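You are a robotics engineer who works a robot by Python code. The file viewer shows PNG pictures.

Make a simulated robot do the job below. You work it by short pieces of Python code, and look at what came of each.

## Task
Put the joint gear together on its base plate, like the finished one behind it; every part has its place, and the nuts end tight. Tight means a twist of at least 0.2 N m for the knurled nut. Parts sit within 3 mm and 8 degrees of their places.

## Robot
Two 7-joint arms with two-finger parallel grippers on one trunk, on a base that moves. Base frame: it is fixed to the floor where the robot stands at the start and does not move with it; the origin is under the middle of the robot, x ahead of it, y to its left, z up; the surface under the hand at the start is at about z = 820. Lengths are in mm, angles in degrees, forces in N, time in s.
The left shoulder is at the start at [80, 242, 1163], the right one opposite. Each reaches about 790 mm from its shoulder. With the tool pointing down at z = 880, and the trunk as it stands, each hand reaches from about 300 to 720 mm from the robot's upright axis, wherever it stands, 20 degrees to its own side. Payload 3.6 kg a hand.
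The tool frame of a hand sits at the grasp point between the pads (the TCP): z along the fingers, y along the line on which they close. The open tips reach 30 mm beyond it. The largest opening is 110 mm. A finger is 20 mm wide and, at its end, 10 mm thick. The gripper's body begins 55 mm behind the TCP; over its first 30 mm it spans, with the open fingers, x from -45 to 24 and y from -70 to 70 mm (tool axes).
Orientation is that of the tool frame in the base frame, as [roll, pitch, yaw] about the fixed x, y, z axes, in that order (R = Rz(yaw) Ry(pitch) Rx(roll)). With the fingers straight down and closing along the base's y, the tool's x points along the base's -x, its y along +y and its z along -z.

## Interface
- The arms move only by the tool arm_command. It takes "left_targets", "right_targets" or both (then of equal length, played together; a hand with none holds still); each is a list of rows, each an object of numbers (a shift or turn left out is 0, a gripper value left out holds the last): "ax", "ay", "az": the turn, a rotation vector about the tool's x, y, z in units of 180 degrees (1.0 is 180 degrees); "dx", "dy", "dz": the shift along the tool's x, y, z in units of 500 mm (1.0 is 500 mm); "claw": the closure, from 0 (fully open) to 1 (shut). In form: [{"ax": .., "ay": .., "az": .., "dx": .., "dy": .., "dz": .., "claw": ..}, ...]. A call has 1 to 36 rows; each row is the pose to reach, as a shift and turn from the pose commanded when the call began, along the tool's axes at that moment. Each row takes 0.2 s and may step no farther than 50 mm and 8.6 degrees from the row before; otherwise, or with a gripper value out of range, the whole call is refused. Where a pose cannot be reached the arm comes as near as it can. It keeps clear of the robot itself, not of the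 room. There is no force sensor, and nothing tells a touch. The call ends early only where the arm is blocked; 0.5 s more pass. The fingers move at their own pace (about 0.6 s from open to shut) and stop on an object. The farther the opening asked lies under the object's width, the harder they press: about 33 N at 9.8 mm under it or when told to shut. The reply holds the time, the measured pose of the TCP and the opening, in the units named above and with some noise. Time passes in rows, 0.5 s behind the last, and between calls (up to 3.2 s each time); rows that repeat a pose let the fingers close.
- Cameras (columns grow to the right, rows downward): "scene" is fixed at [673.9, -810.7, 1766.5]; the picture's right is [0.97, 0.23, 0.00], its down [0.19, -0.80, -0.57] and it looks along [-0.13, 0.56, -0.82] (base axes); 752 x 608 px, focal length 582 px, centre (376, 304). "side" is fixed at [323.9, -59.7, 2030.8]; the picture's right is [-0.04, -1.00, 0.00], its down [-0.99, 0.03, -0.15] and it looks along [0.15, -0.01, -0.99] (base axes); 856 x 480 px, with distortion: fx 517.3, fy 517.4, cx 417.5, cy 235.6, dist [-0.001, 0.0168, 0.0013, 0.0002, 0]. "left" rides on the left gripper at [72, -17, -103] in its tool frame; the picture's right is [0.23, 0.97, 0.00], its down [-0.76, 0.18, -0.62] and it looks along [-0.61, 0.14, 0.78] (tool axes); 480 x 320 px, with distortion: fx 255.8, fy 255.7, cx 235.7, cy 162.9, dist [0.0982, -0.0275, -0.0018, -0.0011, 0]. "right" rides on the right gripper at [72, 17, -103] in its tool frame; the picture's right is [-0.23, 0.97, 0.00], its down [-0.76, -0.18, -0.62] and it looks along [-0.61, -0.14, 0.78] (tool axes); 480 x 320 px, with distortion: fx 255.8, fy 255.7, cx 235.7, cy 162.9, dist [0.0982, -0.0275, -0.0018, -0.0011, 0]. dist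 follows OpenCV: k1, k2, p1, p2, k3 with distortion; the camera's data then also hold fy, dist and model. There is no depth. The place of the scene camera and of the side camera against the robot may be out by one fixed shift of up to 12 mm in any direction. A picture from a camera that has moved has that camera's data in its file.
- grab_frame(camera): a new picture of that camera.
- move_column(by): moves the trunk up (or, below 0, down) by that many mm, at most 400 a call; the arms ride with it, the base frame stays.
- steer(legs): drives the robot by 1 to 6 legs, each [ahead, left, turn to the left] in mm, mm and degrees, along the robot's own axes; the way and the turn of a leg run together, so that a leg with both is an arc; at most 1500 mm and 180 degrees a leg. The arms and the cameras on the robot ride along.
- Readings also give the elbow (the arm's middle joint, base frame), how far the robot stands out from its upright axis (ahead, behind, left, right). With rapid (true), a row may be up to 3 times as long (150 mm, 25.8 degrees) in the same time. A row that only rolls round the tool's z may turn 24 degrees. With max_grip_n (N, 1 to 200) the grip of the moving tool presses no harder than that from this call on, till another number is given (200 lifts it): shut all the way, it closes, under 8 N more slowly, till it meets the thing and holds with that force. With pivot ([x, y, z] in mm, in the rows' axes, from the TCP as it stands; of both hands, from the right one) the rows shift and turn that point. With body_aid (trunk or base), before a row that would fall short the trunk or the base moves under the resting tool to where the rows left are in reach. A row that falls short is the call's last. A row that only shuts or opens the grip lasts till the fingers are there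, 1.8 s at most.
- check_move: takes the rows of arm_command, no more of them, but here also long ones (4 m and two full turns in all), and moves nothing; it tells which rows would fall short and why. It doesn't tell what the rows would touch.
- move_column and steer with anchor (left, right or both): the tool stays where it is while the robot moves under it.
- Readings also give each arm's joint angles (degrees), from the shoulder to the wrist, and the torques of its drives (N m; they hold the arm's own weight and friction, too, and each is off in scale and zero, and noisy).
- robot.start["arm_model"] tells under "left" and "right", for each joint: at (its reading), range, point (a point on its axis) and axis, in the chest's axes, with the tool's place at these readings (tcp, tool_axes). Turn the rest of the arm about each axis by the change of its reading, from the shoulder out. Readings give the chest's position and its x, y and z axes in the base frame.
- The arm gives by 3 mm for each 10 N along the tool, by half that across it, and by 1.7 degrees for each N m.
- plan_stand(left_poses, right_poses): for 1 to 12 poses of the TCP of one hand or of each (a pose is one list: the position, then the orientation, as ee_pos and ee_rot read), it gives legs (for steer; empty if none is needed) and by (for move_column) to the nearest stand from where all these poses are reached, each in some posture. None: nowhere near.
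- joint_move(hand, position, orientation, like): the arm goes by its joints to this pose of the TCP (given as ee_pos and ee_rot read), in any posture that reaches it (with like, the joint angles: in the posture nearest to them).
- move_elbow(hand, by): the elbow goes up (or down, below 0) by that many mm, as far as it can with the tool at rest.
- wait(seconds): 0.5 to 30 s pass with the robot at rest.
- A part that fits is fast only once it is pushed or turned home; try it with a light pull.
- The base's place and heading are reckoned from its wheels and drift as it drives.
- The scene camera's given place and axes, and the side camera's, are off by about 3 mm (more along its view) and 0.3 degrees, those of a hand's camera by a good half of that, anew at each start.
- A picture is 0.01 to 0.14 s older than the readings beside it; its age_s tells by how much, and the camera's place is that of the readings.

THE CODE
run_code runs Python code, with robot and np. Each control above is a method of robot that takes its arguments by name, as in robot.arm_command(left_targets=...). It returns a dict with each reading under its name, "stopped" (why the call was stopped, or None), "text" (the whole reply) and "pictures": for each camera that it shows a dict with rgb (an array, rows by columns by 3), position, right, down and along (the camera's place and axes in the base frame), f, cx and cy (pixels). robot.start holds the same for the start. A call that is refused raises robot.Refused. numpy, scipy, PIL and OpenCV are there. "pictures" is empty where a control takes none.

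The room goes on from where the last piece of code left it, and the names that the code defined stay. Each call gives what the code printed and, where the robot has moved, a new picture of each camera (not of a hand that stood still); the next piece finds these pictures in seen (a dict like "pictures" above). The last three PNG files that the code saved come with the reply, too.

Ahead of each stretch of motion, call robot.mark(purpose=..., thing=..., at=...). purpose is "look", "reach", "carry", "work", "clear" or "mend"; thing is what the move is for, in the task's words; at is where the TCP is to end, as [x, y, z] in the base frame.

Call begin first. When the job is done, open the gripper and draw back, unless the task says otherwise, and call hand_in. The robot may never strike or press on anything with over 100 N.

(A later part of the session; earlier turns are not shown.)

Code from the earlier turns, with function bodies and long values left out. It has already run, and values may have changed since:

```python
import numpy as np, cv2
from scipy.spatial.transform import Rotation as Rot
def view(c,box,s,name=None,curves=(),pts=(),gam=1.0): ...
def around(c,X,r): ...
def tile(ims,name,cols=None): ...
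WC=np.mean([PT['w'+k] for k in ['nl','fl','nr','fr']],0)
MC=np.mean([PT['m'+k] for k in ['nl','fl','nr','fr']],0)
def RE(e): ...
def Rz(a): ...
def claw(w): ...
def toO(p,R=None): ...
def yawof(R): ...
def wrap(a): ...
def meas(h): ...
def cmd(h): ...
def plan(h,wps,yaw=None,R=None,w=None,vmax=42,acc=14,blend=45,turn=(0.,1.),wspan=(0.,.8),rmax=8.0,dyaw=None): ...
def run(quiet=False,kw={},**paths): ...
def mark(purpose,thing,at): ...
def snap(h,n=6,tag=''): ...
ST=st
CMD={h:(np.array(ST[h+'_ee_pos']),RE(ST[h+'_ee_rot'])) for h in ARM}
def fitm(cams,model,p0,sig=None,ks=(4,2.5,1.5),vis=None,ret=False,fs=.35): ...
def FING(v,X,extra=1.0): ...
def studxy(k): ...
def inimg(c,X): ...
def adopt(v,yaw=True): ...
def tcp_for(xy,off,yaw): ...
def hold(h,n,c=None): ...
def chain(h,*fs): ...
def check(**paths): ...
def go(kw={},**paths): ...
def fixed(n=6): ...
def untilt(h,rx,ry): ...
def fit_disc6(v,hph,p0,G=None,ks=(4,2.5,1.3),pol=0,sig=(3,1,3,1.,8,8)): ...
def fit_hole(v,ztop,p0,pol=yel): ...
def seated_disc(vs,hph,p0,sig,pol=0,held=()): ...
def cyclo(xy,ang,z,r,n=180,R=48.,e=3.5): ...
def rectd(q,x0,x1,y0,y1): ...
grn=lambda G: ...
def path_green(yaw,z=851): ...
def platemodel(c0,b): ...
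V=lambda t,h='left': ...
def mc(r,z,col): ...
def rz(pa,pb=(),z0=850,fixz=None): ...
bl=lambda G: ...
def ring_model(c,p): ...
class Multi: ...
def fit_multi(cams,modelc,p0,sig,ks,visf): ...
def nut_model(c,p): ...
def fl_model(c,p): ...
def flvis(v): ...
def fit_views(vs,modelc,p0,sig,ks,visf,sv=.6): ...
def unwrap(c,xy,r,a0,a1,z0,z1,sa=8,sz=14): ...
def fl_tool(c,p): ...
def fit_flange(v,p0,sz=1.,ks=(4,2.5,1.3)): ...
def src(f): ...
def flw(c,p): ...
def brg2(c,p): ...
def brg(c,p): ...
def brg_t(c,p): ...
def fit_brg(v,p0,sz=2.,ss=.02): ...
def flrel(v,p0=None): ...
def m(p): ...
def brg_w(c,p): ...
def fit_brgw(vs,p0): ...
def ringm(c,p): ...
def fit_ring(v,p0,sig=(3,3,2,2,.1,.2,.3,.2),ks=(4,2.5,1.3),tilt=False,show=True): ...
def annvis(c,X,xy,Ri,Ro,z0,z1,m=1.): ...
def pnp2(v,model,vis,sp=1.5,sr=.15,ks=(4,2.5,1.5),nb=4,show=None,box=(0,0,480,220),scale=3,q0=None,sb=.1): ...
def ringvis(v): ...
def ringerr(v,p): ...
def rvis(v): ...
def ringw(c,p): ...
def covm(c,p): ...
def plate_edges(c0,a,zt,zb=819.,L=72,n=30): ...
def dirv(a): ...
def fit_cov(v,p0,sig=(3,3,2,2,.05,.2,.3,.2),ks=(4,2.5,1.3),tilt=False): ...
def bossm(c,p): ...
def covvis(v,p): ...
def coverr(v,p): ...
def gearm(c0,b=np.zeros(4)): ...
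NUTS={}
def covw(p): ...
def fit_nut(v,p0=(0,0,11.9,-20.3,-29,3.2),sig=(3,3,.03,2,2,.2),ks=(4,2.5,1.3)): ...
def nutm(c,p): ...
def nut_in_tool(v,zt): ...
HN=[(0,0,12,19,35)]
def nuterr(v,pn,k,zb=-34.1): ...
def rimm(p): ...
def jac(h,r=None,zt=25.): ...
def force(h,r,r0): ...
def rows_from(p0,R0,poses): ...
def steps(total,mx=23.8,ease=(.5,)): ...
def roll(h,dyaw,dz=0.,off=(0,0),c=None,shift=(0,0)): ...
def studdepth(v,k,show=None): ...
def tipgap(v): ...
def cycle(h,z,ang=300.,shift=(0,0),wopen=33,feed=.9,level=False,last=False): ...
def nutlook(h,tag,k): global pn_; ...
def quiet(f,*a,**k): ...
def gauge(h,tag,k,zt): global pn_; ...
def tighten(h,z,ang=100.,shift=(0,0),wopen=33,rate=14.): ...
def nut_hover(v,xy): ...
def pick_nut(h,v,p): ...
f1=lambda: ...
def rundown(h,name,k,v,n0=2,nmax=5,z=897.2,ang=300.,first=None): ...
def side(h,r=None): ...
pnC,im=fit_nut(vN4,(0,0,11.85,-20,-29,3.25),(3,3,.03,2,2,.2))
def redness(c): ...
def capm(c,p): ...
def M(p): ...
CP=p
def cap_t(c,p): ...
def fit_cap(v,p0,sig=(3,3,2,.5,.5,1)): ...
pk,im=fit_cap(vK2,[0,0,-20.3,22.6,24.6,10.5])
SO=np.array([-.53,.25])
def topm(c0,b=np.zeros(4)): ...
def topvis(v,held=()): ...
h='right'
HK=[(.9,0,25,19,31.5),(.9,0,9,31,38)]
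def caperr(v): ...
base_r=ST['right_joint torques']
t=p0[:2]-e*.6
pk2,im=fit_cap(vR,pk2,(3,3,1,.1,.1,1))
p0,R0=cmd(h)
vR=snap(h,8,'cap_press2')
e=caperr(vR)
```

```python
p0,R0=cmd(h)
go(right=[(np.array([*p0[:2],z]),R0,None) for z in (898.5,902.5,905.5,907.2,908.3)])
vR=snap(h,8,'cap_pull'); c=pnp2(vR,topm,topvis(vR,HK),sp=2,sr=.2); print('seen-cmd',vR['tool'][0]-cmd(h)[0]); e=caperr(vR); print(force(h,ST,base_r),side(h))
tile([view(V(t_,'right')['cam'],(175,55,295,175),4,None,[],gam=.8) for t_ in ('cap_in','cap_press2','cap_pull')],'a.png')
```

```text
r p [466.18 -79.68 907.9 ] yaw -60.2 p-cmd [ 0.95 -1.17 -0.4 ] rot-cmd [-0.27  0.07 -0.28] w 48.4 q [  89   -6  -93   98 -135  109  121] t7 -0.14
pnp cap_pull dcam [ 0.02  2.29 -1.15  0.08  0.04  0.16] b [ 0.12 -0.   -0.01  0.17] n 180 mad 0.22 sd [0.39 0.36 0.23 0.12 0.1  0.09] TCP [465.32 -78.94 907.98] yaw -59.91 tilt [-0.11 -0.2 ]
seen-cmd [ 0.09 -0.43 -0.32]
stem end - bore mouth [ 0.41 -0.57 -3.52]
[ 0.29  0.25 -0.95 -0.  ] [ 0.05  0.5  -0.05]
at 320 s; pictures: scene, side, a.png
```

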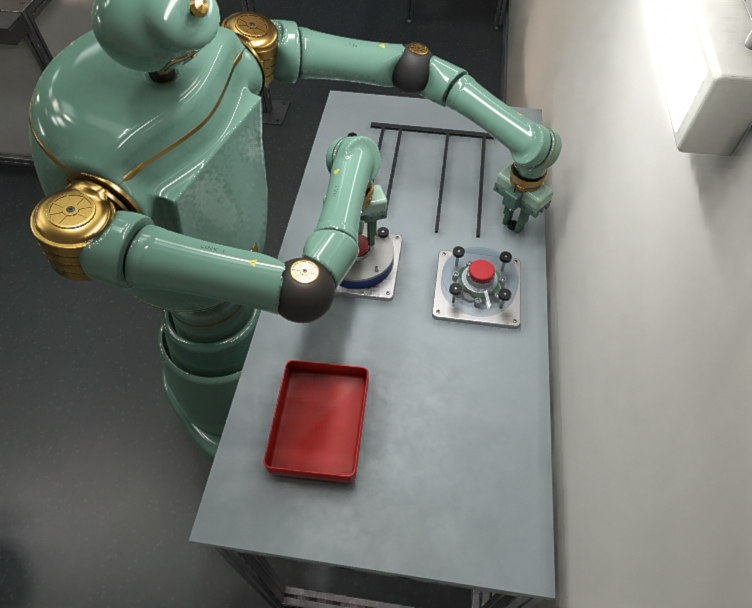

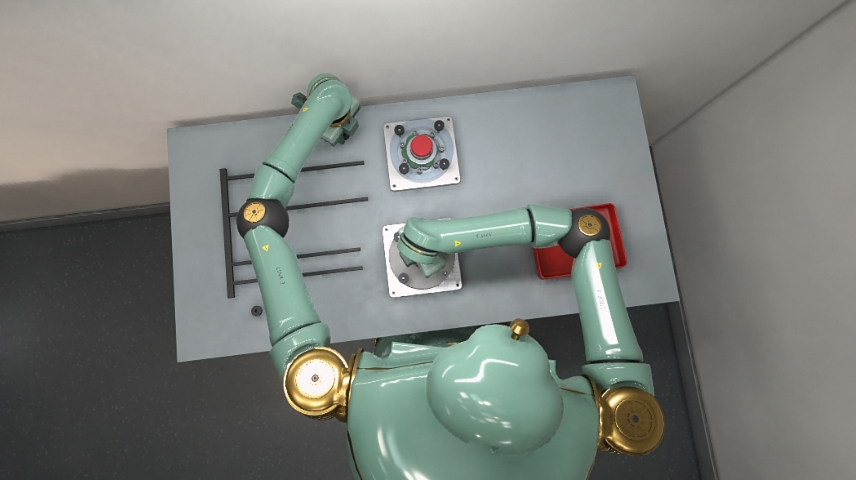

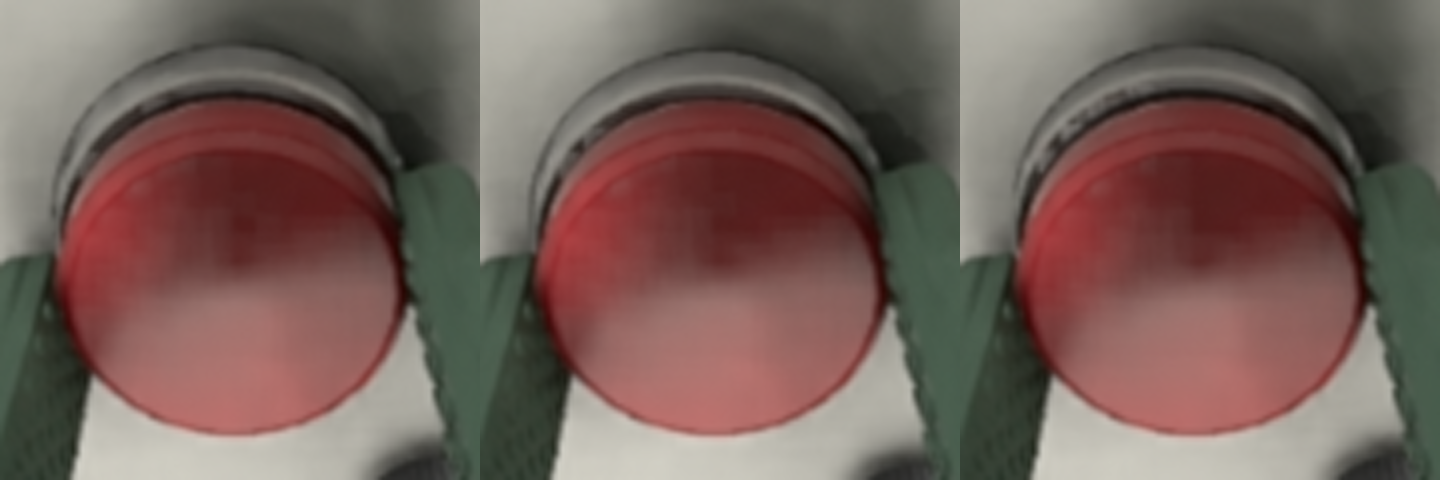

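```python
p0,R0=cmd(h); t=p0[:2]+[-.1,-.2]
go(right=[(np.array([*t,z]),R0,None) for z in (906,903,899.5,896,893,890.5,888.5)])
vR=snap(h,8,'cap_press3'); c=pnp2(vR,topm,topvis(vR,HK),sp=2,sr=.2); print('seen-cmd',vR['tool'][0]-cmd(h)[0]); e=caperr(vR); print(force(h,ST,base_r),side(h))
tile([view(V(t_,'right')['cam'],(175,55,295,175),5,None,[],gam=.8) for t_ in ('cap_press2','cap_press3')],'a.png')
```

```text
r p [465.78 -79.18 903.5 ] yaw -60.0 p-cmd [ 0.65 -0.47 15.  ] rot-cmd [-0.12 -0.19 -0.08] w 48.7 q [  89   -6  -94   97 -135  108  121] t7 0.06
pnp cap_press3 dcam [-0.36  1.53 -0.24  0.    0.13  0.18] b [ 0.11 -0.03  0.    0.17] n 166 mad 0.23 sd [0.38 0.36 0.23 0.13 0.1  0.08] TCP [465.5  -78.77 903.56] yaw -59.75 tilt [ 0.03 -0.1 ]
seen-cmd [ 0.37 -0.06 15.06]
stem end - bore mouth [ 0.68 -0.34 -7.94]
[-1.05 -6.05 36.    0.2 ] [-1.79 -5.26  0.15]
at 322 s; pictures: scene, right, side, a.png
```

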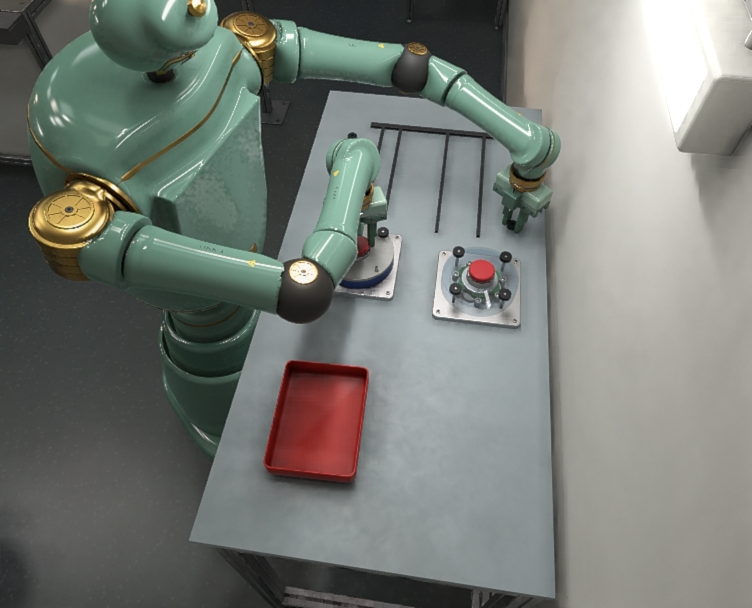

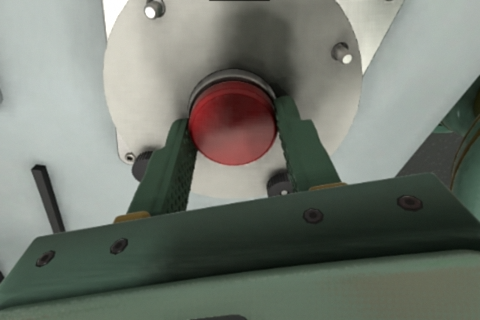

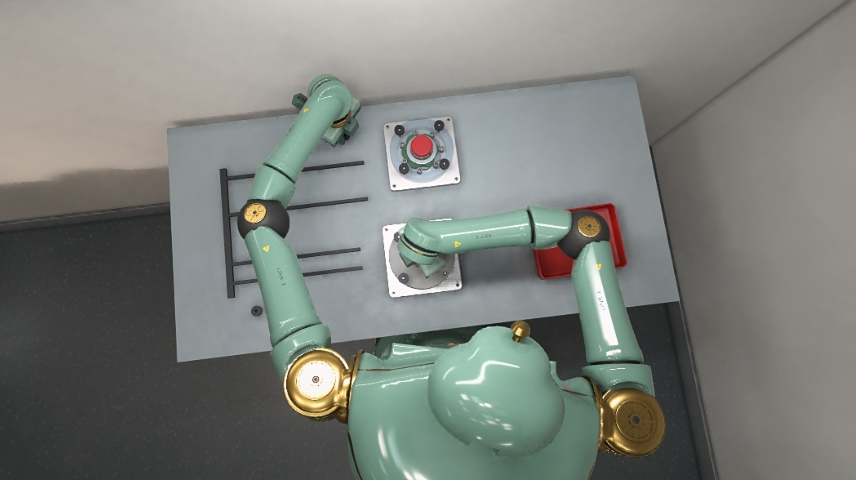

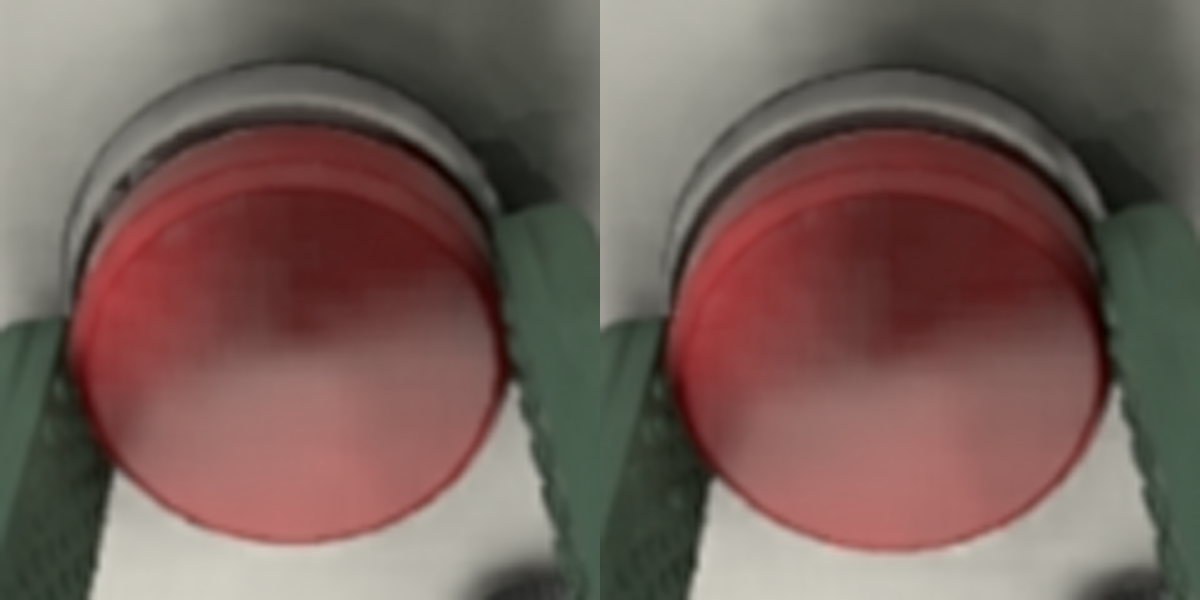

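```python
p0,R0=cmd(h); PK=np.array([480.,-420,950])
mark('clear','red cap',PK)
ps=chain(h,lambda:[(np.array([*p0[:2],z]),R0,None) for z in (894,900,903.4,903.6)],lambda:hold(h,2,claw(64)),lambda:plan(h,[[p0[0],p0[1],942],PK],yaw=-30,turn=(.25,1),w=80,wspan=(.25,.9),blend=25))
go(right=ps); CAPON=True
cs,ct=fixed(12); cams=[redness(c) for c in (cs,ct)]; own=np.repeat([0,1],2); p=CP
for nm,q0 in (('model',[717,-87.2,885.8]),('mine',[465,-79,885.8])):
    q,i=fitm(cams,lambda q:sum([capm(c,[q[0],q[1],p[2],q[2],q[2]-(p[3]-p[4]),p[5]]) for c in cams],[]),q0,[3,3,4],(2.5,1.3),vis=lambda c,X,j:np.full(len(X),cams[own[j]] is c),ret=True); print(nm,q,i['mad'])
tile([view(cam,around(cam,[C[0],C[1],860],52),6) for cam in (cs,ct) for C in (WC,MC)],'a.png',2)
```

```text
r p [ 479.14 -420.62  950.4 ] yaw -30.4 p-cmd [-0.86 -0.62  0.4 ] rot-cmd [ 0.31 -0.06 -0.42] w 80.0 q [ 102   58  -97  126 -124  102   59] t7 -0.09
model [716.62 -87.23 886.33] 0.21928013515461628
mine [465.28 -78.43 885.72] 0.17661993266947063
at 326 s; pictures: scene, right, side, a.png
```

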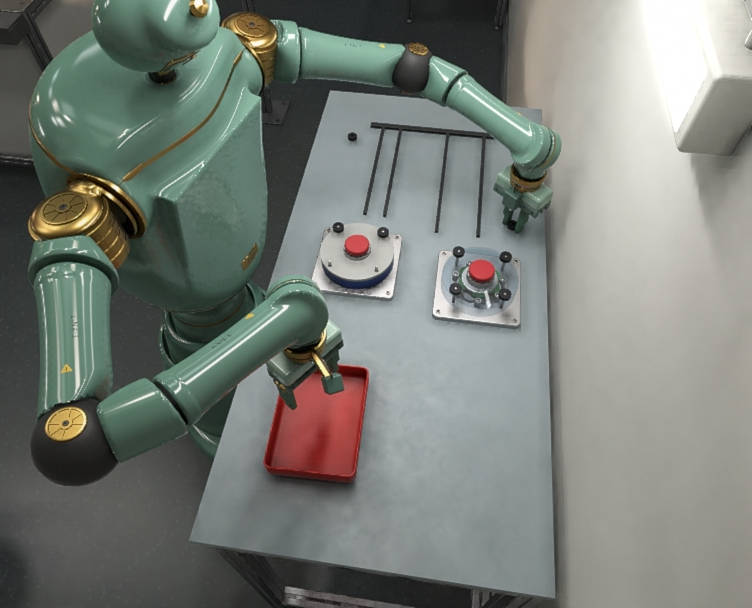

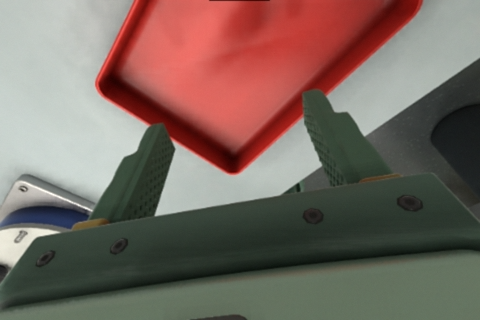

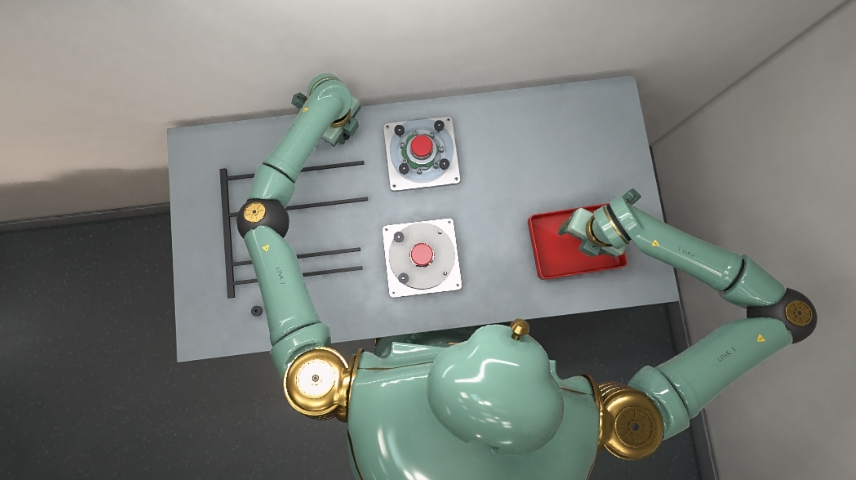

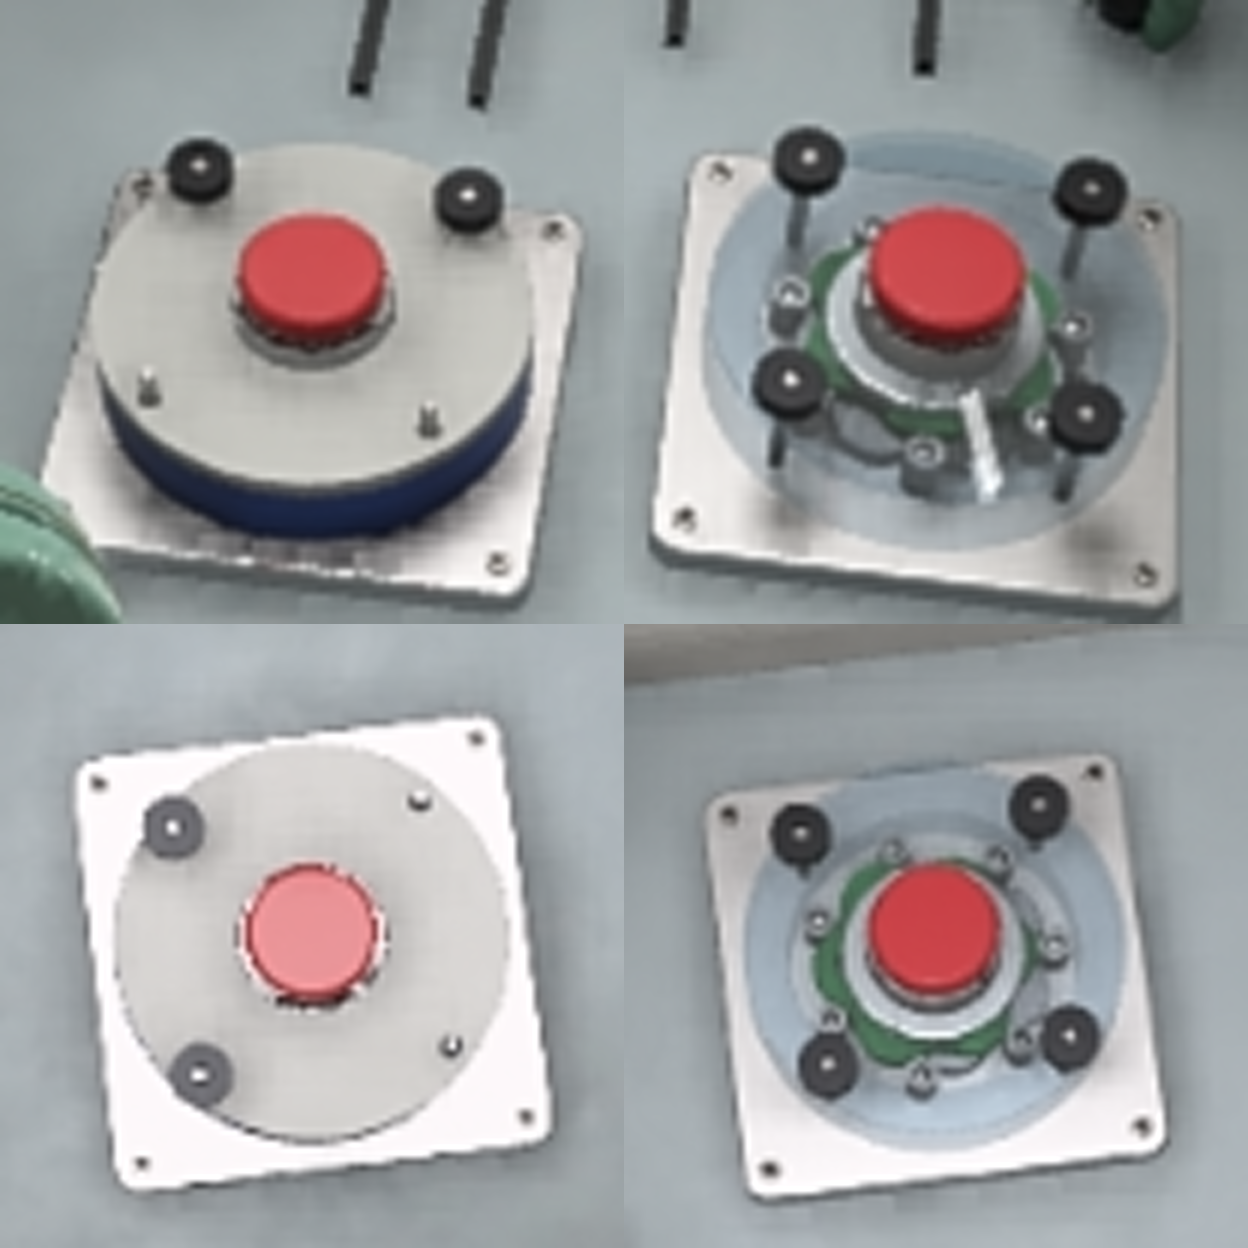

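```python
def nuterr(v,pn,k,zb=-34.1):
    pt,Rt=v['tool']; b=pt+Rt@np.diag([1.,-1,-1])@[pn[0],0,zb]; s=studxy(k)+SO; print('nut bottom - stud tip',(b-[*s,875.7]).round(2)); return b[:2]-s
h='left'; K=0; pn=pnC; yn=209.; tn=tcp_for(studxy(K)+SO,[pn[0],0],yn); p0,R0=cmd(h)
f1=lambda:plan(h,[[p0[0]-8,p0[1]-4,928],[tn[0]+20,tn[1]+16,934],[*tn,927],[*tn,917]],dyaw=yn-yawof(R0),turn=(.04,.92),vmax=40,acc=12,blend=35,rmax=8.3)
ps=chain(h,f1); full=chain(h,f1,lambda:plan(h,[[*tn,902]]),lambda:roll(h,-305)); print(len(ps),check(left=full))
mark('carry','knurled nut',[*tn,902])
go(left=ps)
vL=snap(h,8,'nutC_over'); c=pnp2(vL,topm,topvis(vL,HN),sp=2,sr=.2,show='a.png')
print('seen-cmd',vL['tool'][0]-cmd(h)[0]); pn,im=fit_nut(vL,(0,0,11.85,-20.3,-29,3.25),(3,3,.03,.5,2,.2)); e=nuterr(vL,pn,K,pn[3]-13.7)
```

```text
23 True
 l p [ 512.88 -120.66  920.5 ] yaw -151.2 p-cmd [-1.64  1.79  3.5 ] rot-cmd [ 0.39  0.33 -0.22] w 22.9 q [ 114   22 -115  118  116  -79  151] t7 0.01
pnp nutC_over dcam [ 0.19  1.49  0.26 -0.23 -0.14  0.01] b [ 0.    0.   -0.    0.06] n 175 mad 0.13 sd [0.52 0.36 0.31 0.12 0.12 0.09] TCP [ 512.34 -120.05  920.09] yaw -151.17 tilt [-0.27  0.02]
a.png origin 0 0 scale 3
seen-cmd [-2.17  2.4   3.09]
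nutC_over nut in tool [ -1.45  -0.02  11.85 -20.38 -29.1    3.23] 60 0.18
nut bottom - stud tip [-2.21  2.47 10.3 ]
at 331 s; pictures: scene, left, side, a.png
```

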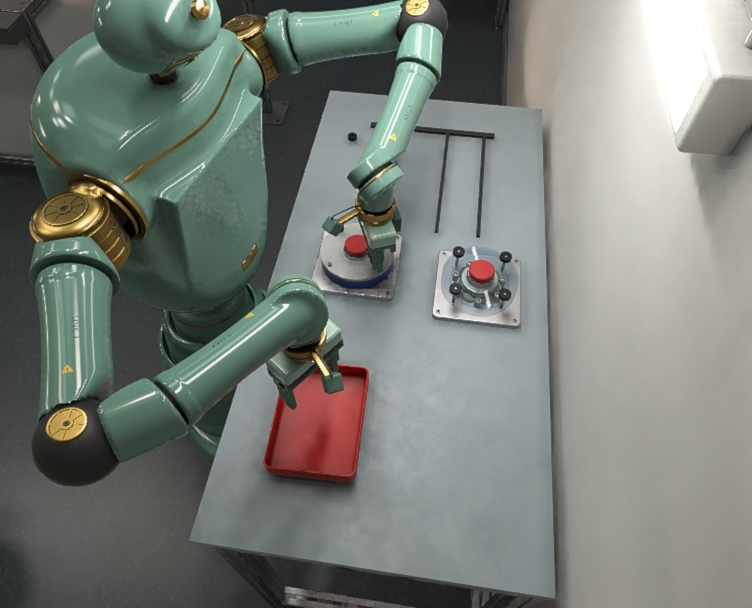

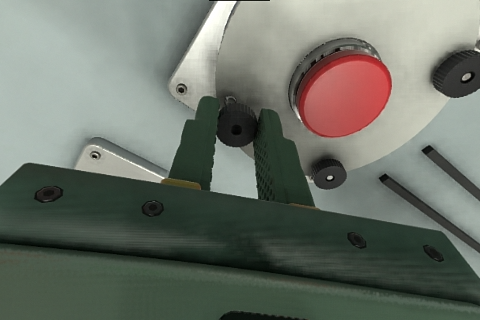

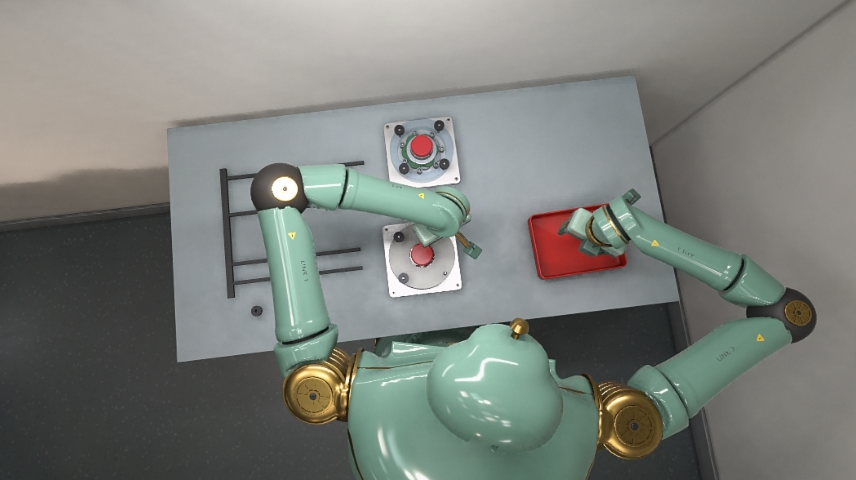

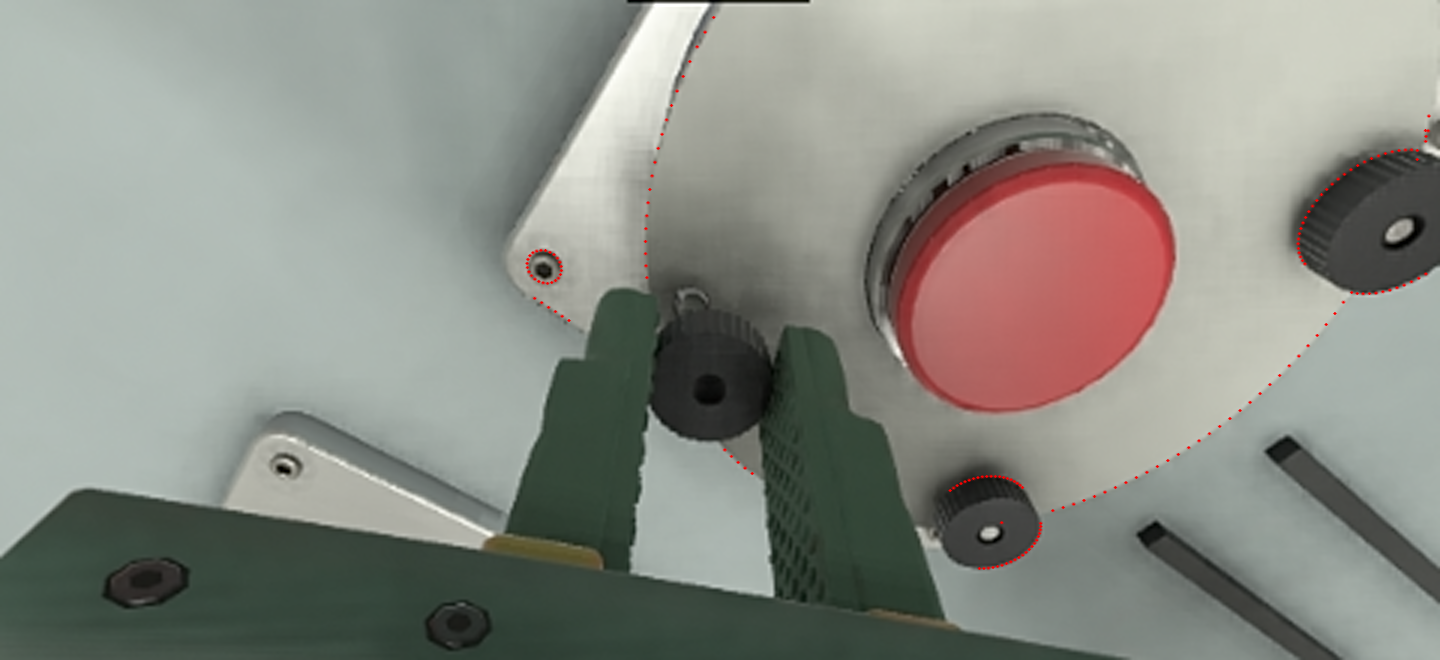

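```python
adopt(vL); untilt(h,.2,.3); p0,R0=cmd(h); t=p0[:2]-e*.85
go(left=plan(h,[[*t,912.2]],yaw=yawof(R0),vmax=4,acc=2.5))
vL=snap(h,8,'nutC_over2'); c=pnp2(vL,topm,topvis(vL,HN),sp=2,sr=.2); print('seen-cmd',vL['tool'][0]-cmd(h)[0]); e=nuterr(vL,pn,K,pn[3]-13.7); base_t=ST['left_joint torques']; print(base_t)
```

```text
adopt: seen-cmd [-2.17  2.4   3.09] dyaw -0.17
 l p [ 515.49 -123.44  911.  ] yaw -151.3 p-cmd [ 1.27 -1.29 -1.2 ] rot-cmd [-0.18  0.13 -0.15] w 22.9 q [ 113   22 -116  117  114  -78  151] t7 0.02
pnp nutC_over2 dcam [-0.36  0.5   0.84 -0.23 -0.06  0.09] b [-0.    0.    0.    0.06] n 152 mad 0.16 sd [0.51 0.35 0.32 0.12 0.13 0.09] TCP [ 515.11 -123.11  910.65] yaw -151.23 tilt [-0.18 -0.45]
seen-cmd [ 0.88 -0.96 -1.55]
nut bottom - stud tip [ 0.6  -0.87  0.87]
[12.31, -0.83, 6.72, -0.18, -0.05, -0.01, 0.02]
at 332 s; pictures: scene, left, side
```

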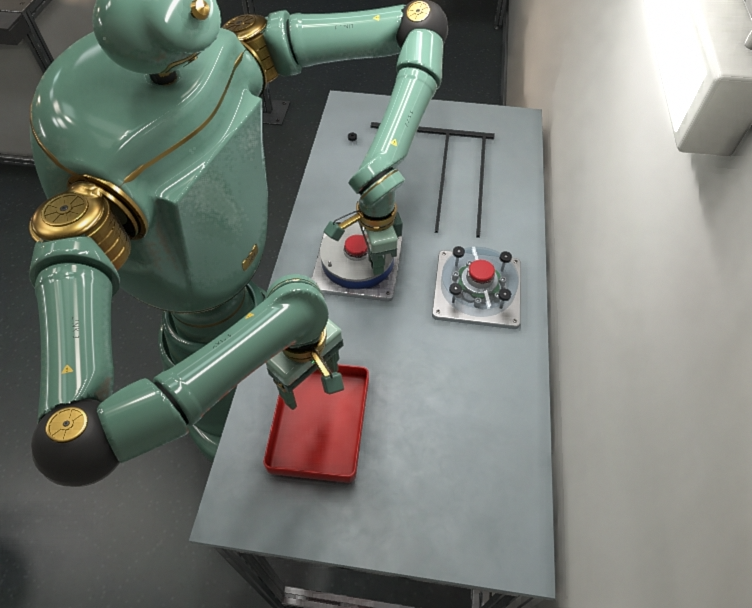

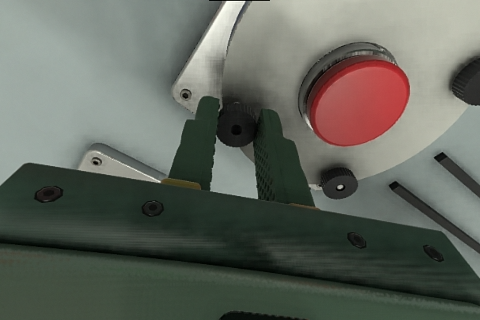

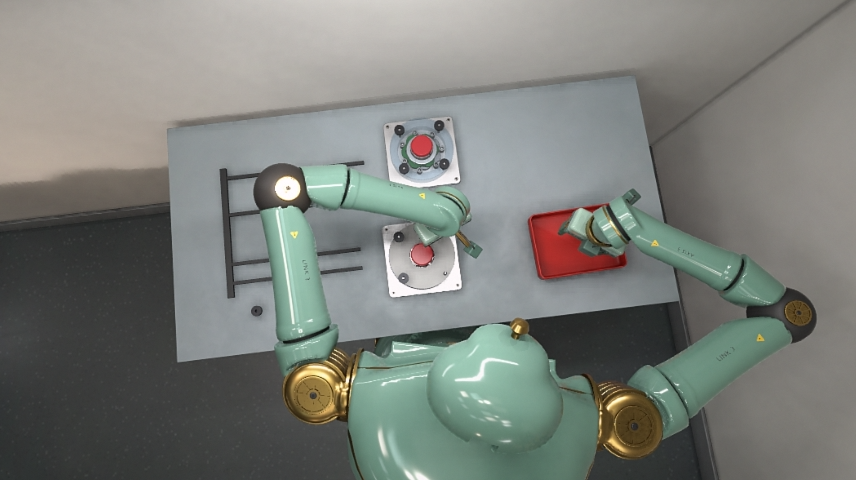

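```python
adopt(vL); p0,R0=cmd(h); t=p0[:2]-e*.65
go(left=[(np.array([*t,z]),R0,None) for z in (910.7,910,908.8,907.2,905.5)])
vL=snap(h,8,'nutC_on'); c=pnp2(vL,topm,topvis(vL,HN),sp=2,sr=.2); print('seen-cmd',vL['tool'][0]-cmd(h)[0]); pn2,im=fit_nut(vL,(0,0,11.85,-20.4,-29,3.25),(3,3,.03,1,2,.2)); e=nuterr(vL,pn,K,pn[3]-13.7); print(force(h,ST,base_t),side(h))
```

```text
adopt: seen-cmd [ 0.88 -0.96 -1.55] dyaw -0.06
 l p [ 515.79 -122.24  905.9 ] yaw -151.3 p-cmd [1.07 0.3  0.4 ] rot-cmd [-0.23  0.22 -0.1 ] w 22.9 q [ 112   22 -116  117  113  -78  151] t7 0.1
pnp nutC_on dcam [-0.74  0.79  0.39 -0.28 -0.08  0.04] b [-0.   -0.01  0.    0.04] n 139 mad 0.18 sd [0.51 0.36 0.33 0.13 0.14 0.09] TCP [ 514.8  -122.22  905.79] yaw -151.20 tilt [-0.23 -0.52]
seen-cmd [0.09 0.32 0.29]
nutC_on nut in tool [ -0.79   0.1   11.85 -19.39 -33.03   3.21] 51 0.19
nut bottom - stud tip [ 0.27 -0.03 -4.  ]
[-1.15 -0.67  1.6  -0.08] [-1.07 -0.44 -0.05]
at 334 s; pictures: scene, left, side
```

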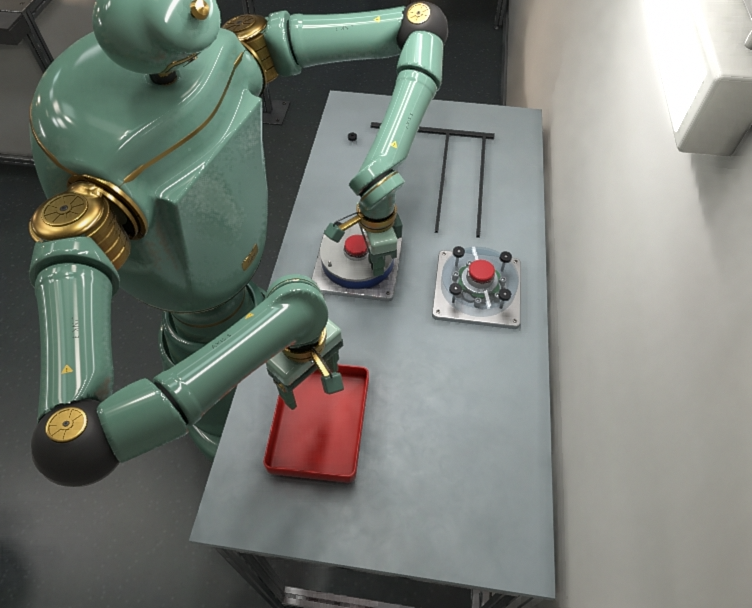

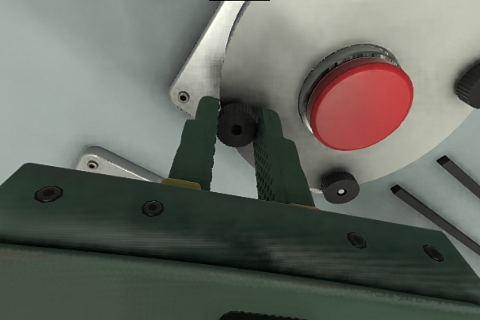

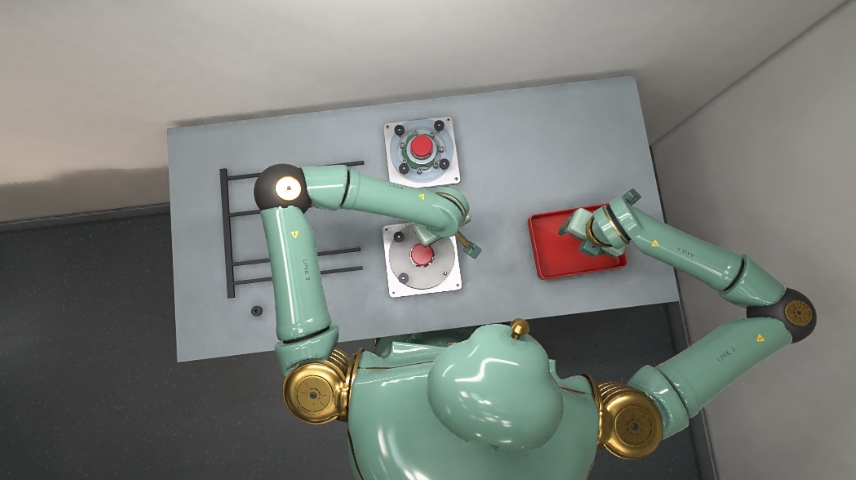

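```python
p0,R0=cmd(h); mark('work','knurled nut',[*studxy(K),896.5]); t=p0[:2]+[-.12,-.05]
ps=chain(h,lambda:[(np.array([*t,z]),R0,None) for z in (903.6,901.6,899.9,899.)],lambda:roll(h,-308,-.7,(-1.2,0)))
go(left=ps)
vL=gauge(h,'nutC_t1',K,880.2); print(side(h))
tile([view(vL['cam'],(207,100,267,160),8,None,[],gam=.5)],'b.png')
```

```text
l p [ 516.29 -123.54  901.3 ] yaw -99.3 p-cmd [ 0.84 -0.34  3.  ] rot-cmd [-0.43 -0.13 -0.1 ] w 22.8 q [  78   26  -81  116  113 -120 -143] t7 0.0
nutC_t1 tip depth 4.7 nut in tool [ -1.4   -0.07 -20.42] top 880.1 TCP [ 515.92 -123.46  900.47] seen-cmd [ 0.47 -0.26  2.17] torques [10.03, -0.57, 4.56, 1.59, 0.17, -0.22, 0.0] w 22.8
[ 0.85 -2.43  0.05]
at 338 s; pictures: scene, left, side, b.png
```

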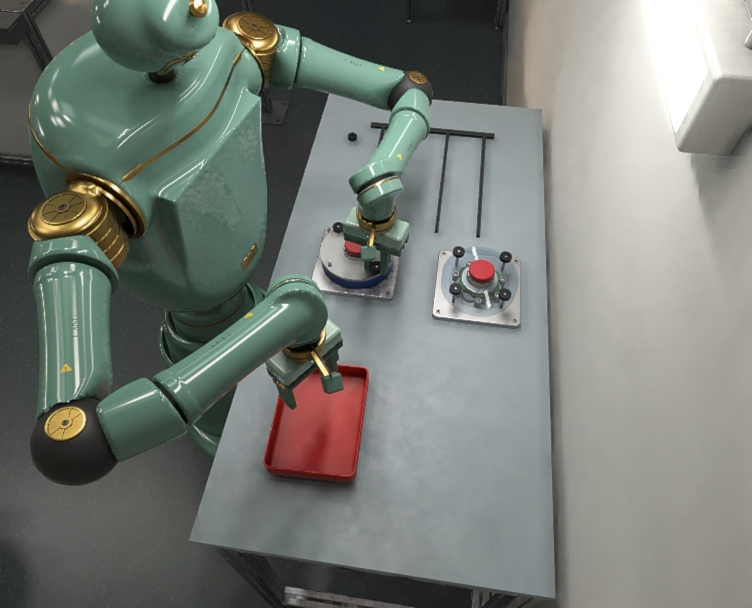

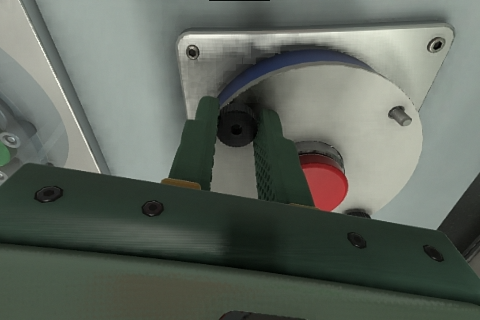

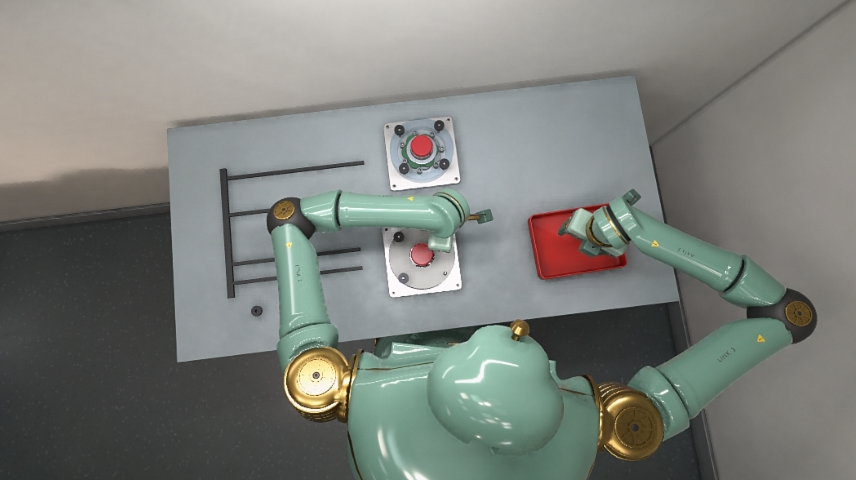

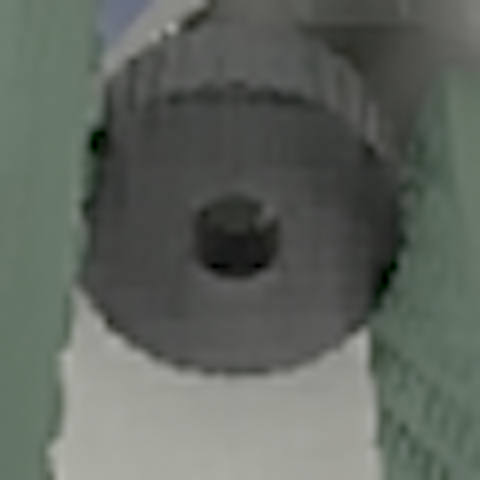

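```python
IDLE={'left':.05,'right':-.09}; SG={'left':-1,'right':1}
def twist(h): return SG[h]*(ST[h+'_joint torques'][6]-IDLE[h])
def rundown(h,name,k,v,first,tilt=(0,0),zs=(897.4,897.2,897.,896.8),ang=305.):
    pl=v['nut']; top=v['tool'][0][2]+pl[3]; vs=[v]; p0,R0=cmd(h); CMD[h]=toO(p0,Rot.from_rotvec(np.radians([*tilt,0])).as_matrix()@R0)
    for n,z in enumerate(zs):
        sh=(Rz(yawof(cmd(h)[1]))@[pl[0]*(1 if n==0 else .3),0,0])[:2]+(first if n==0 else side(h)[:2]*.06)
        run(quiet=True,**{h:cycle(h,z,ang=ang,shift=sh,feed=.83,level=n==0)}); top-=.85
        v=gauge(h,'%s_t%d'%(name,n+2),k,top); pl=v['nut']; vs.append(v); print('   twist %.2f'%twist(h),'side',side(h)[:2],'q7',ST[h+'_joint angles'][6])
        if twist(h)>.17: break
    tile([view(u['cam'],(207,100,267,160),4.5,None,[],gam=.45) for u in vs],'b.png'); return v
vL=rundown(h,'nutC',K,vL,first=np.array([.4,-.3]),tilt=(-.35,0))
```

```text
nutC_t2 tip depth 3.6 nut in tool [  1.23  -0.06 -16.6 ] top 879.0 TCP [ 516.32 -121.18  895.56] seen-cmd [ 0.24  0.95 -1.01] torques [11.52, -1.67, 6.88, 2.14, -0.17, -0.11, 0.02] w 22.3
   twist 0.03 side [-0.51 -0.2 ] q7 -142.9
nutC_t3 tip depth 2.7 nut in tool [  0.12  -0.03 -16.95] top 878.3 TCP [ 516.28 -122.1   895.21] seen-cmd [ 0.29  0.4  -1.16] torques [13.49, -0.44, 8.06, 2.03, -0.51, -0.24, 0.05] w 22.3
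   twist -0.00 side [-2.04  0.27] q7 -143.4
nutC_t4 tip depth 1.8 nut in tool [ -0.01  -0.05 -18.41] top 877.4 TCP [ 516.19 -122.27  895.8 ] seen-cmd [ 0.33  0.25 -0.37] torques [11.34, 0.54, 6.43, 2.35, -0.1, -0.52, -0.02] w 22.5
   twist 0.07 side [-0.52 -3.23] q7 -143.4
nutC_t5 tip depth 1.2 nut in tool [ -0.07  -0.06 -19.12] top 876.5 TCP [ 516.22 -122.15  895.65] seen-cmd [ 0.39  0.56 -0.32] torques [11.5, -1.25, 7.02, 1.5, -0.28, -0.25, -0.17] w 22.8
   twist 0.22 side [-1.09  0.06] q7 -143.3
at 366 s; pictures: scene, left, side, b.png
```

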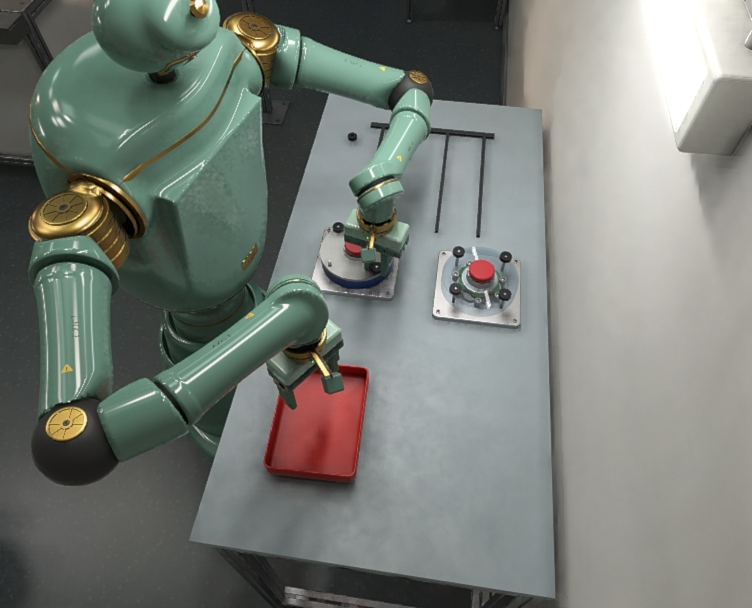

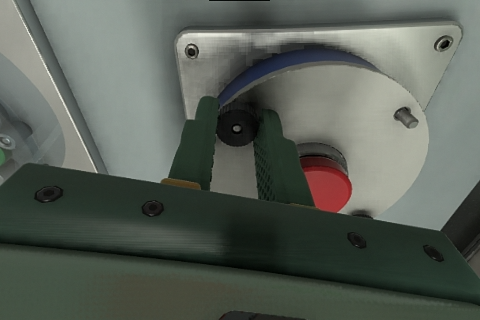

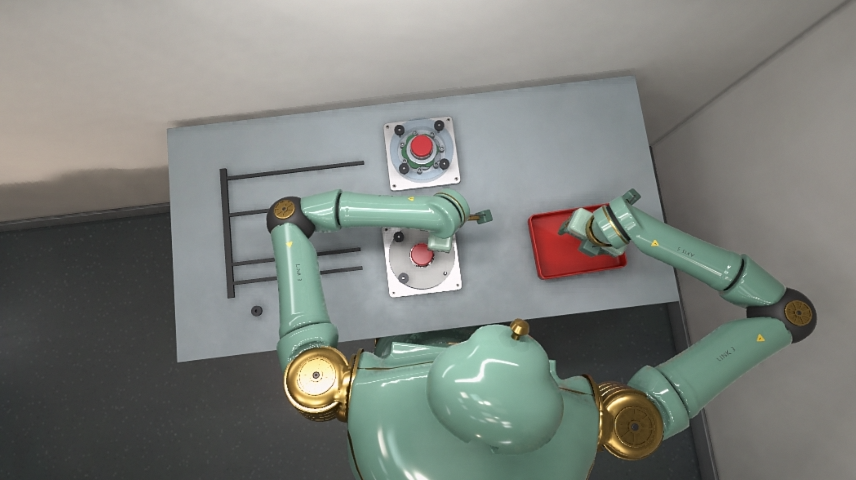

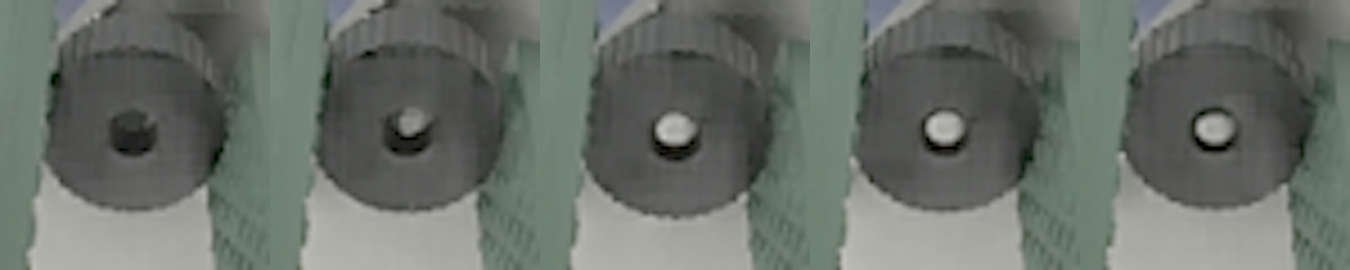

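```python
def probe(h,ang):
    p0,R0=cmd(h); n=max(2,int(np.ceil(ang/6)))
    run(quiet=True,**{h:[(p0,Rz(-ang*(i+1)/n)@R0,None) for i in range(n)]})
    print('twist %.2f'%twist(h),'w',ST[h+'_gripper_width'],'yaw lag %.1f'%wrap(yawof(meas(h)[1])-yawof(cmd(h)[1])),'q7',ST[h+'_joint angles'][6])
probe(h,20)
```

```text
twist 0.29 w 22.3 yaw lag 0.3 q7 -162.0
at 368 s; pictures: scene, left, side
```

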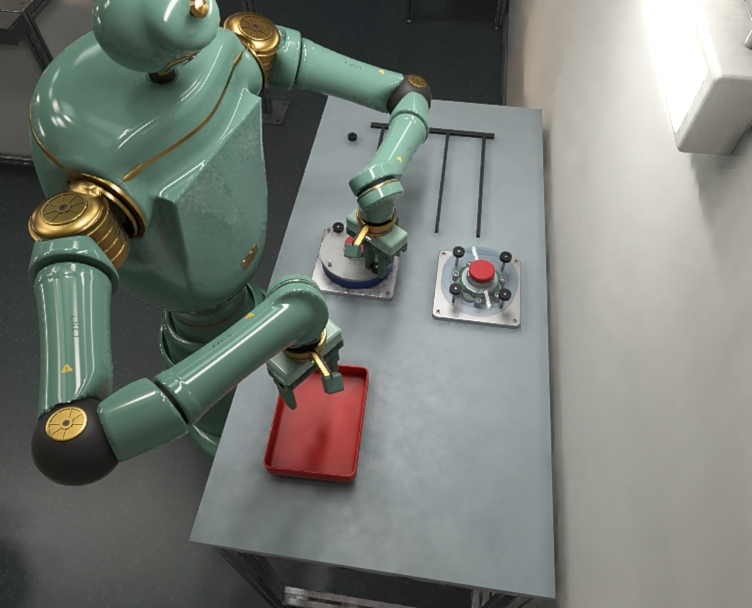

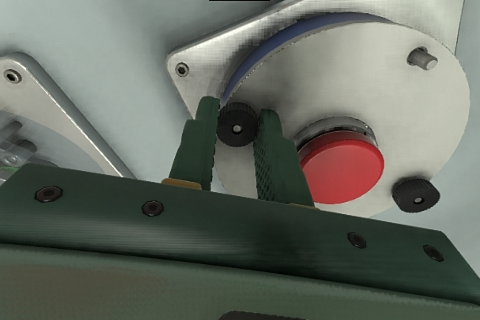

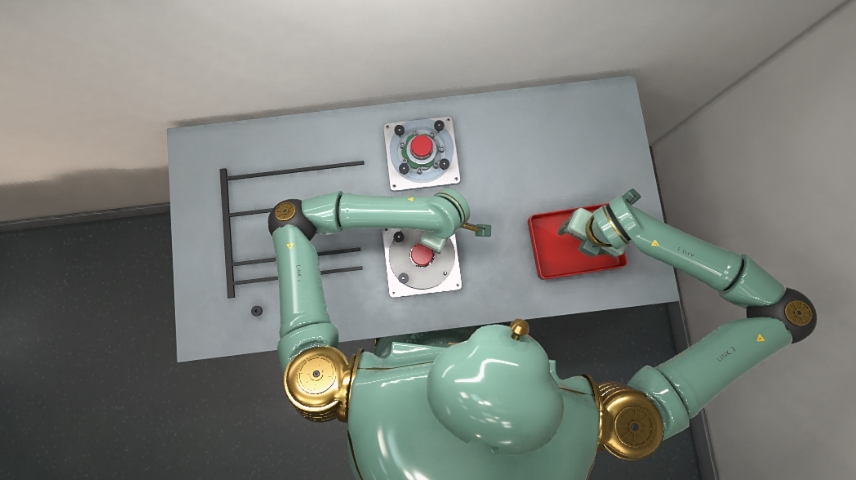

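```python
NUTS[0]=876.5; p0,R0=cmd(h); NA=np.array([355.6,303.4])
f0=lambda:hold(h,1,claw(36)); f1=lambda:plan(h,[[p0[0],p0[1],925]],vmax=18,acc=9)
f2=lambda:plan(h,[[520,-60,938],[490,170,935],[NA[0]+28,NA[1]-14,925],[*NA,884]],dyaw=160,w=42,turn=(0,.93),rmax=8.3,blend=70)
ps=chain(h,f0,f1,f2,lambda:plan(h,[[*NA,852]])); print(len(ps),check(left=ps))
mark('clear','knurled nut',[p0[0],p0[1],925])
go(left=chain(h,f0,f1))
vL=snap(h,8,'nutC_done'); c=pnp2(vL,topm,topvis(vL),sp=2,sr=.2)
p,i=fitm([c],lambda p:nutm(c,p),[*(studxy(0)+SO),11.8,876.6,867.6,3.25],[.3,.3,.1,2,2,.2],(3,2,1.3),vis=lambda c,X,j:inimg(c,X)&FING(vL,X,1.5),ret=True); print('nut on stud 0',p,i['mad'])
adopt(vL)
mark('reach','knurled nut',[*NA,852.5])
go(left=f2())
vN5=snap(h,8,'nutA_hover'); N4,im=nut_hover(vN5,NA); tile([im],'a.png')
```

```text
31 True
 l p [ 516.99 -121.64  925.1 ] yaw -119.3 p-cmd [1.16 1.07 0.1 ] rot-cmd [-0.  -0.  -0.1] w 36.5 q [  82   26  -80  117  119 -122 -160] t7 0.05
pnp nutC_done dcam [-0.54 -0.39 -0.3   0.27 -0.36  0.03] b [ 0.13 -0.03  0.    0.05] n 345 mad 0.28 sd [0.33 0.27 0.26 0.1  0.08 0.06] TCP [ 516.62 -121.43  924.17] yaw -119.30 tilt [0.3  0.23]
nut on stud 0 [ 515.84 -121.88   11.82  876.8   867.83    3.34] 0.08853259863063585
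adopt: seen-cmd [ 0.8   1.28 -0.83] dyaw -0.08
 l p [355.83 302.09 887.4 ] yaw 40.9 p-cmd [ 0.23 -1.31  3.4 ] rot-cmd [ 0.27 -0.16  0.18] w 41.3 q [  81  127 -102  141   96  -76  -94] t7 0.06
nutA_hover [358.25 302.13  11.75 831.74 823.22   3.24] 84 0.13 TCP [355.88 301.77 885.83]
at 374 s; pictures: scene, left, side, a.png
```

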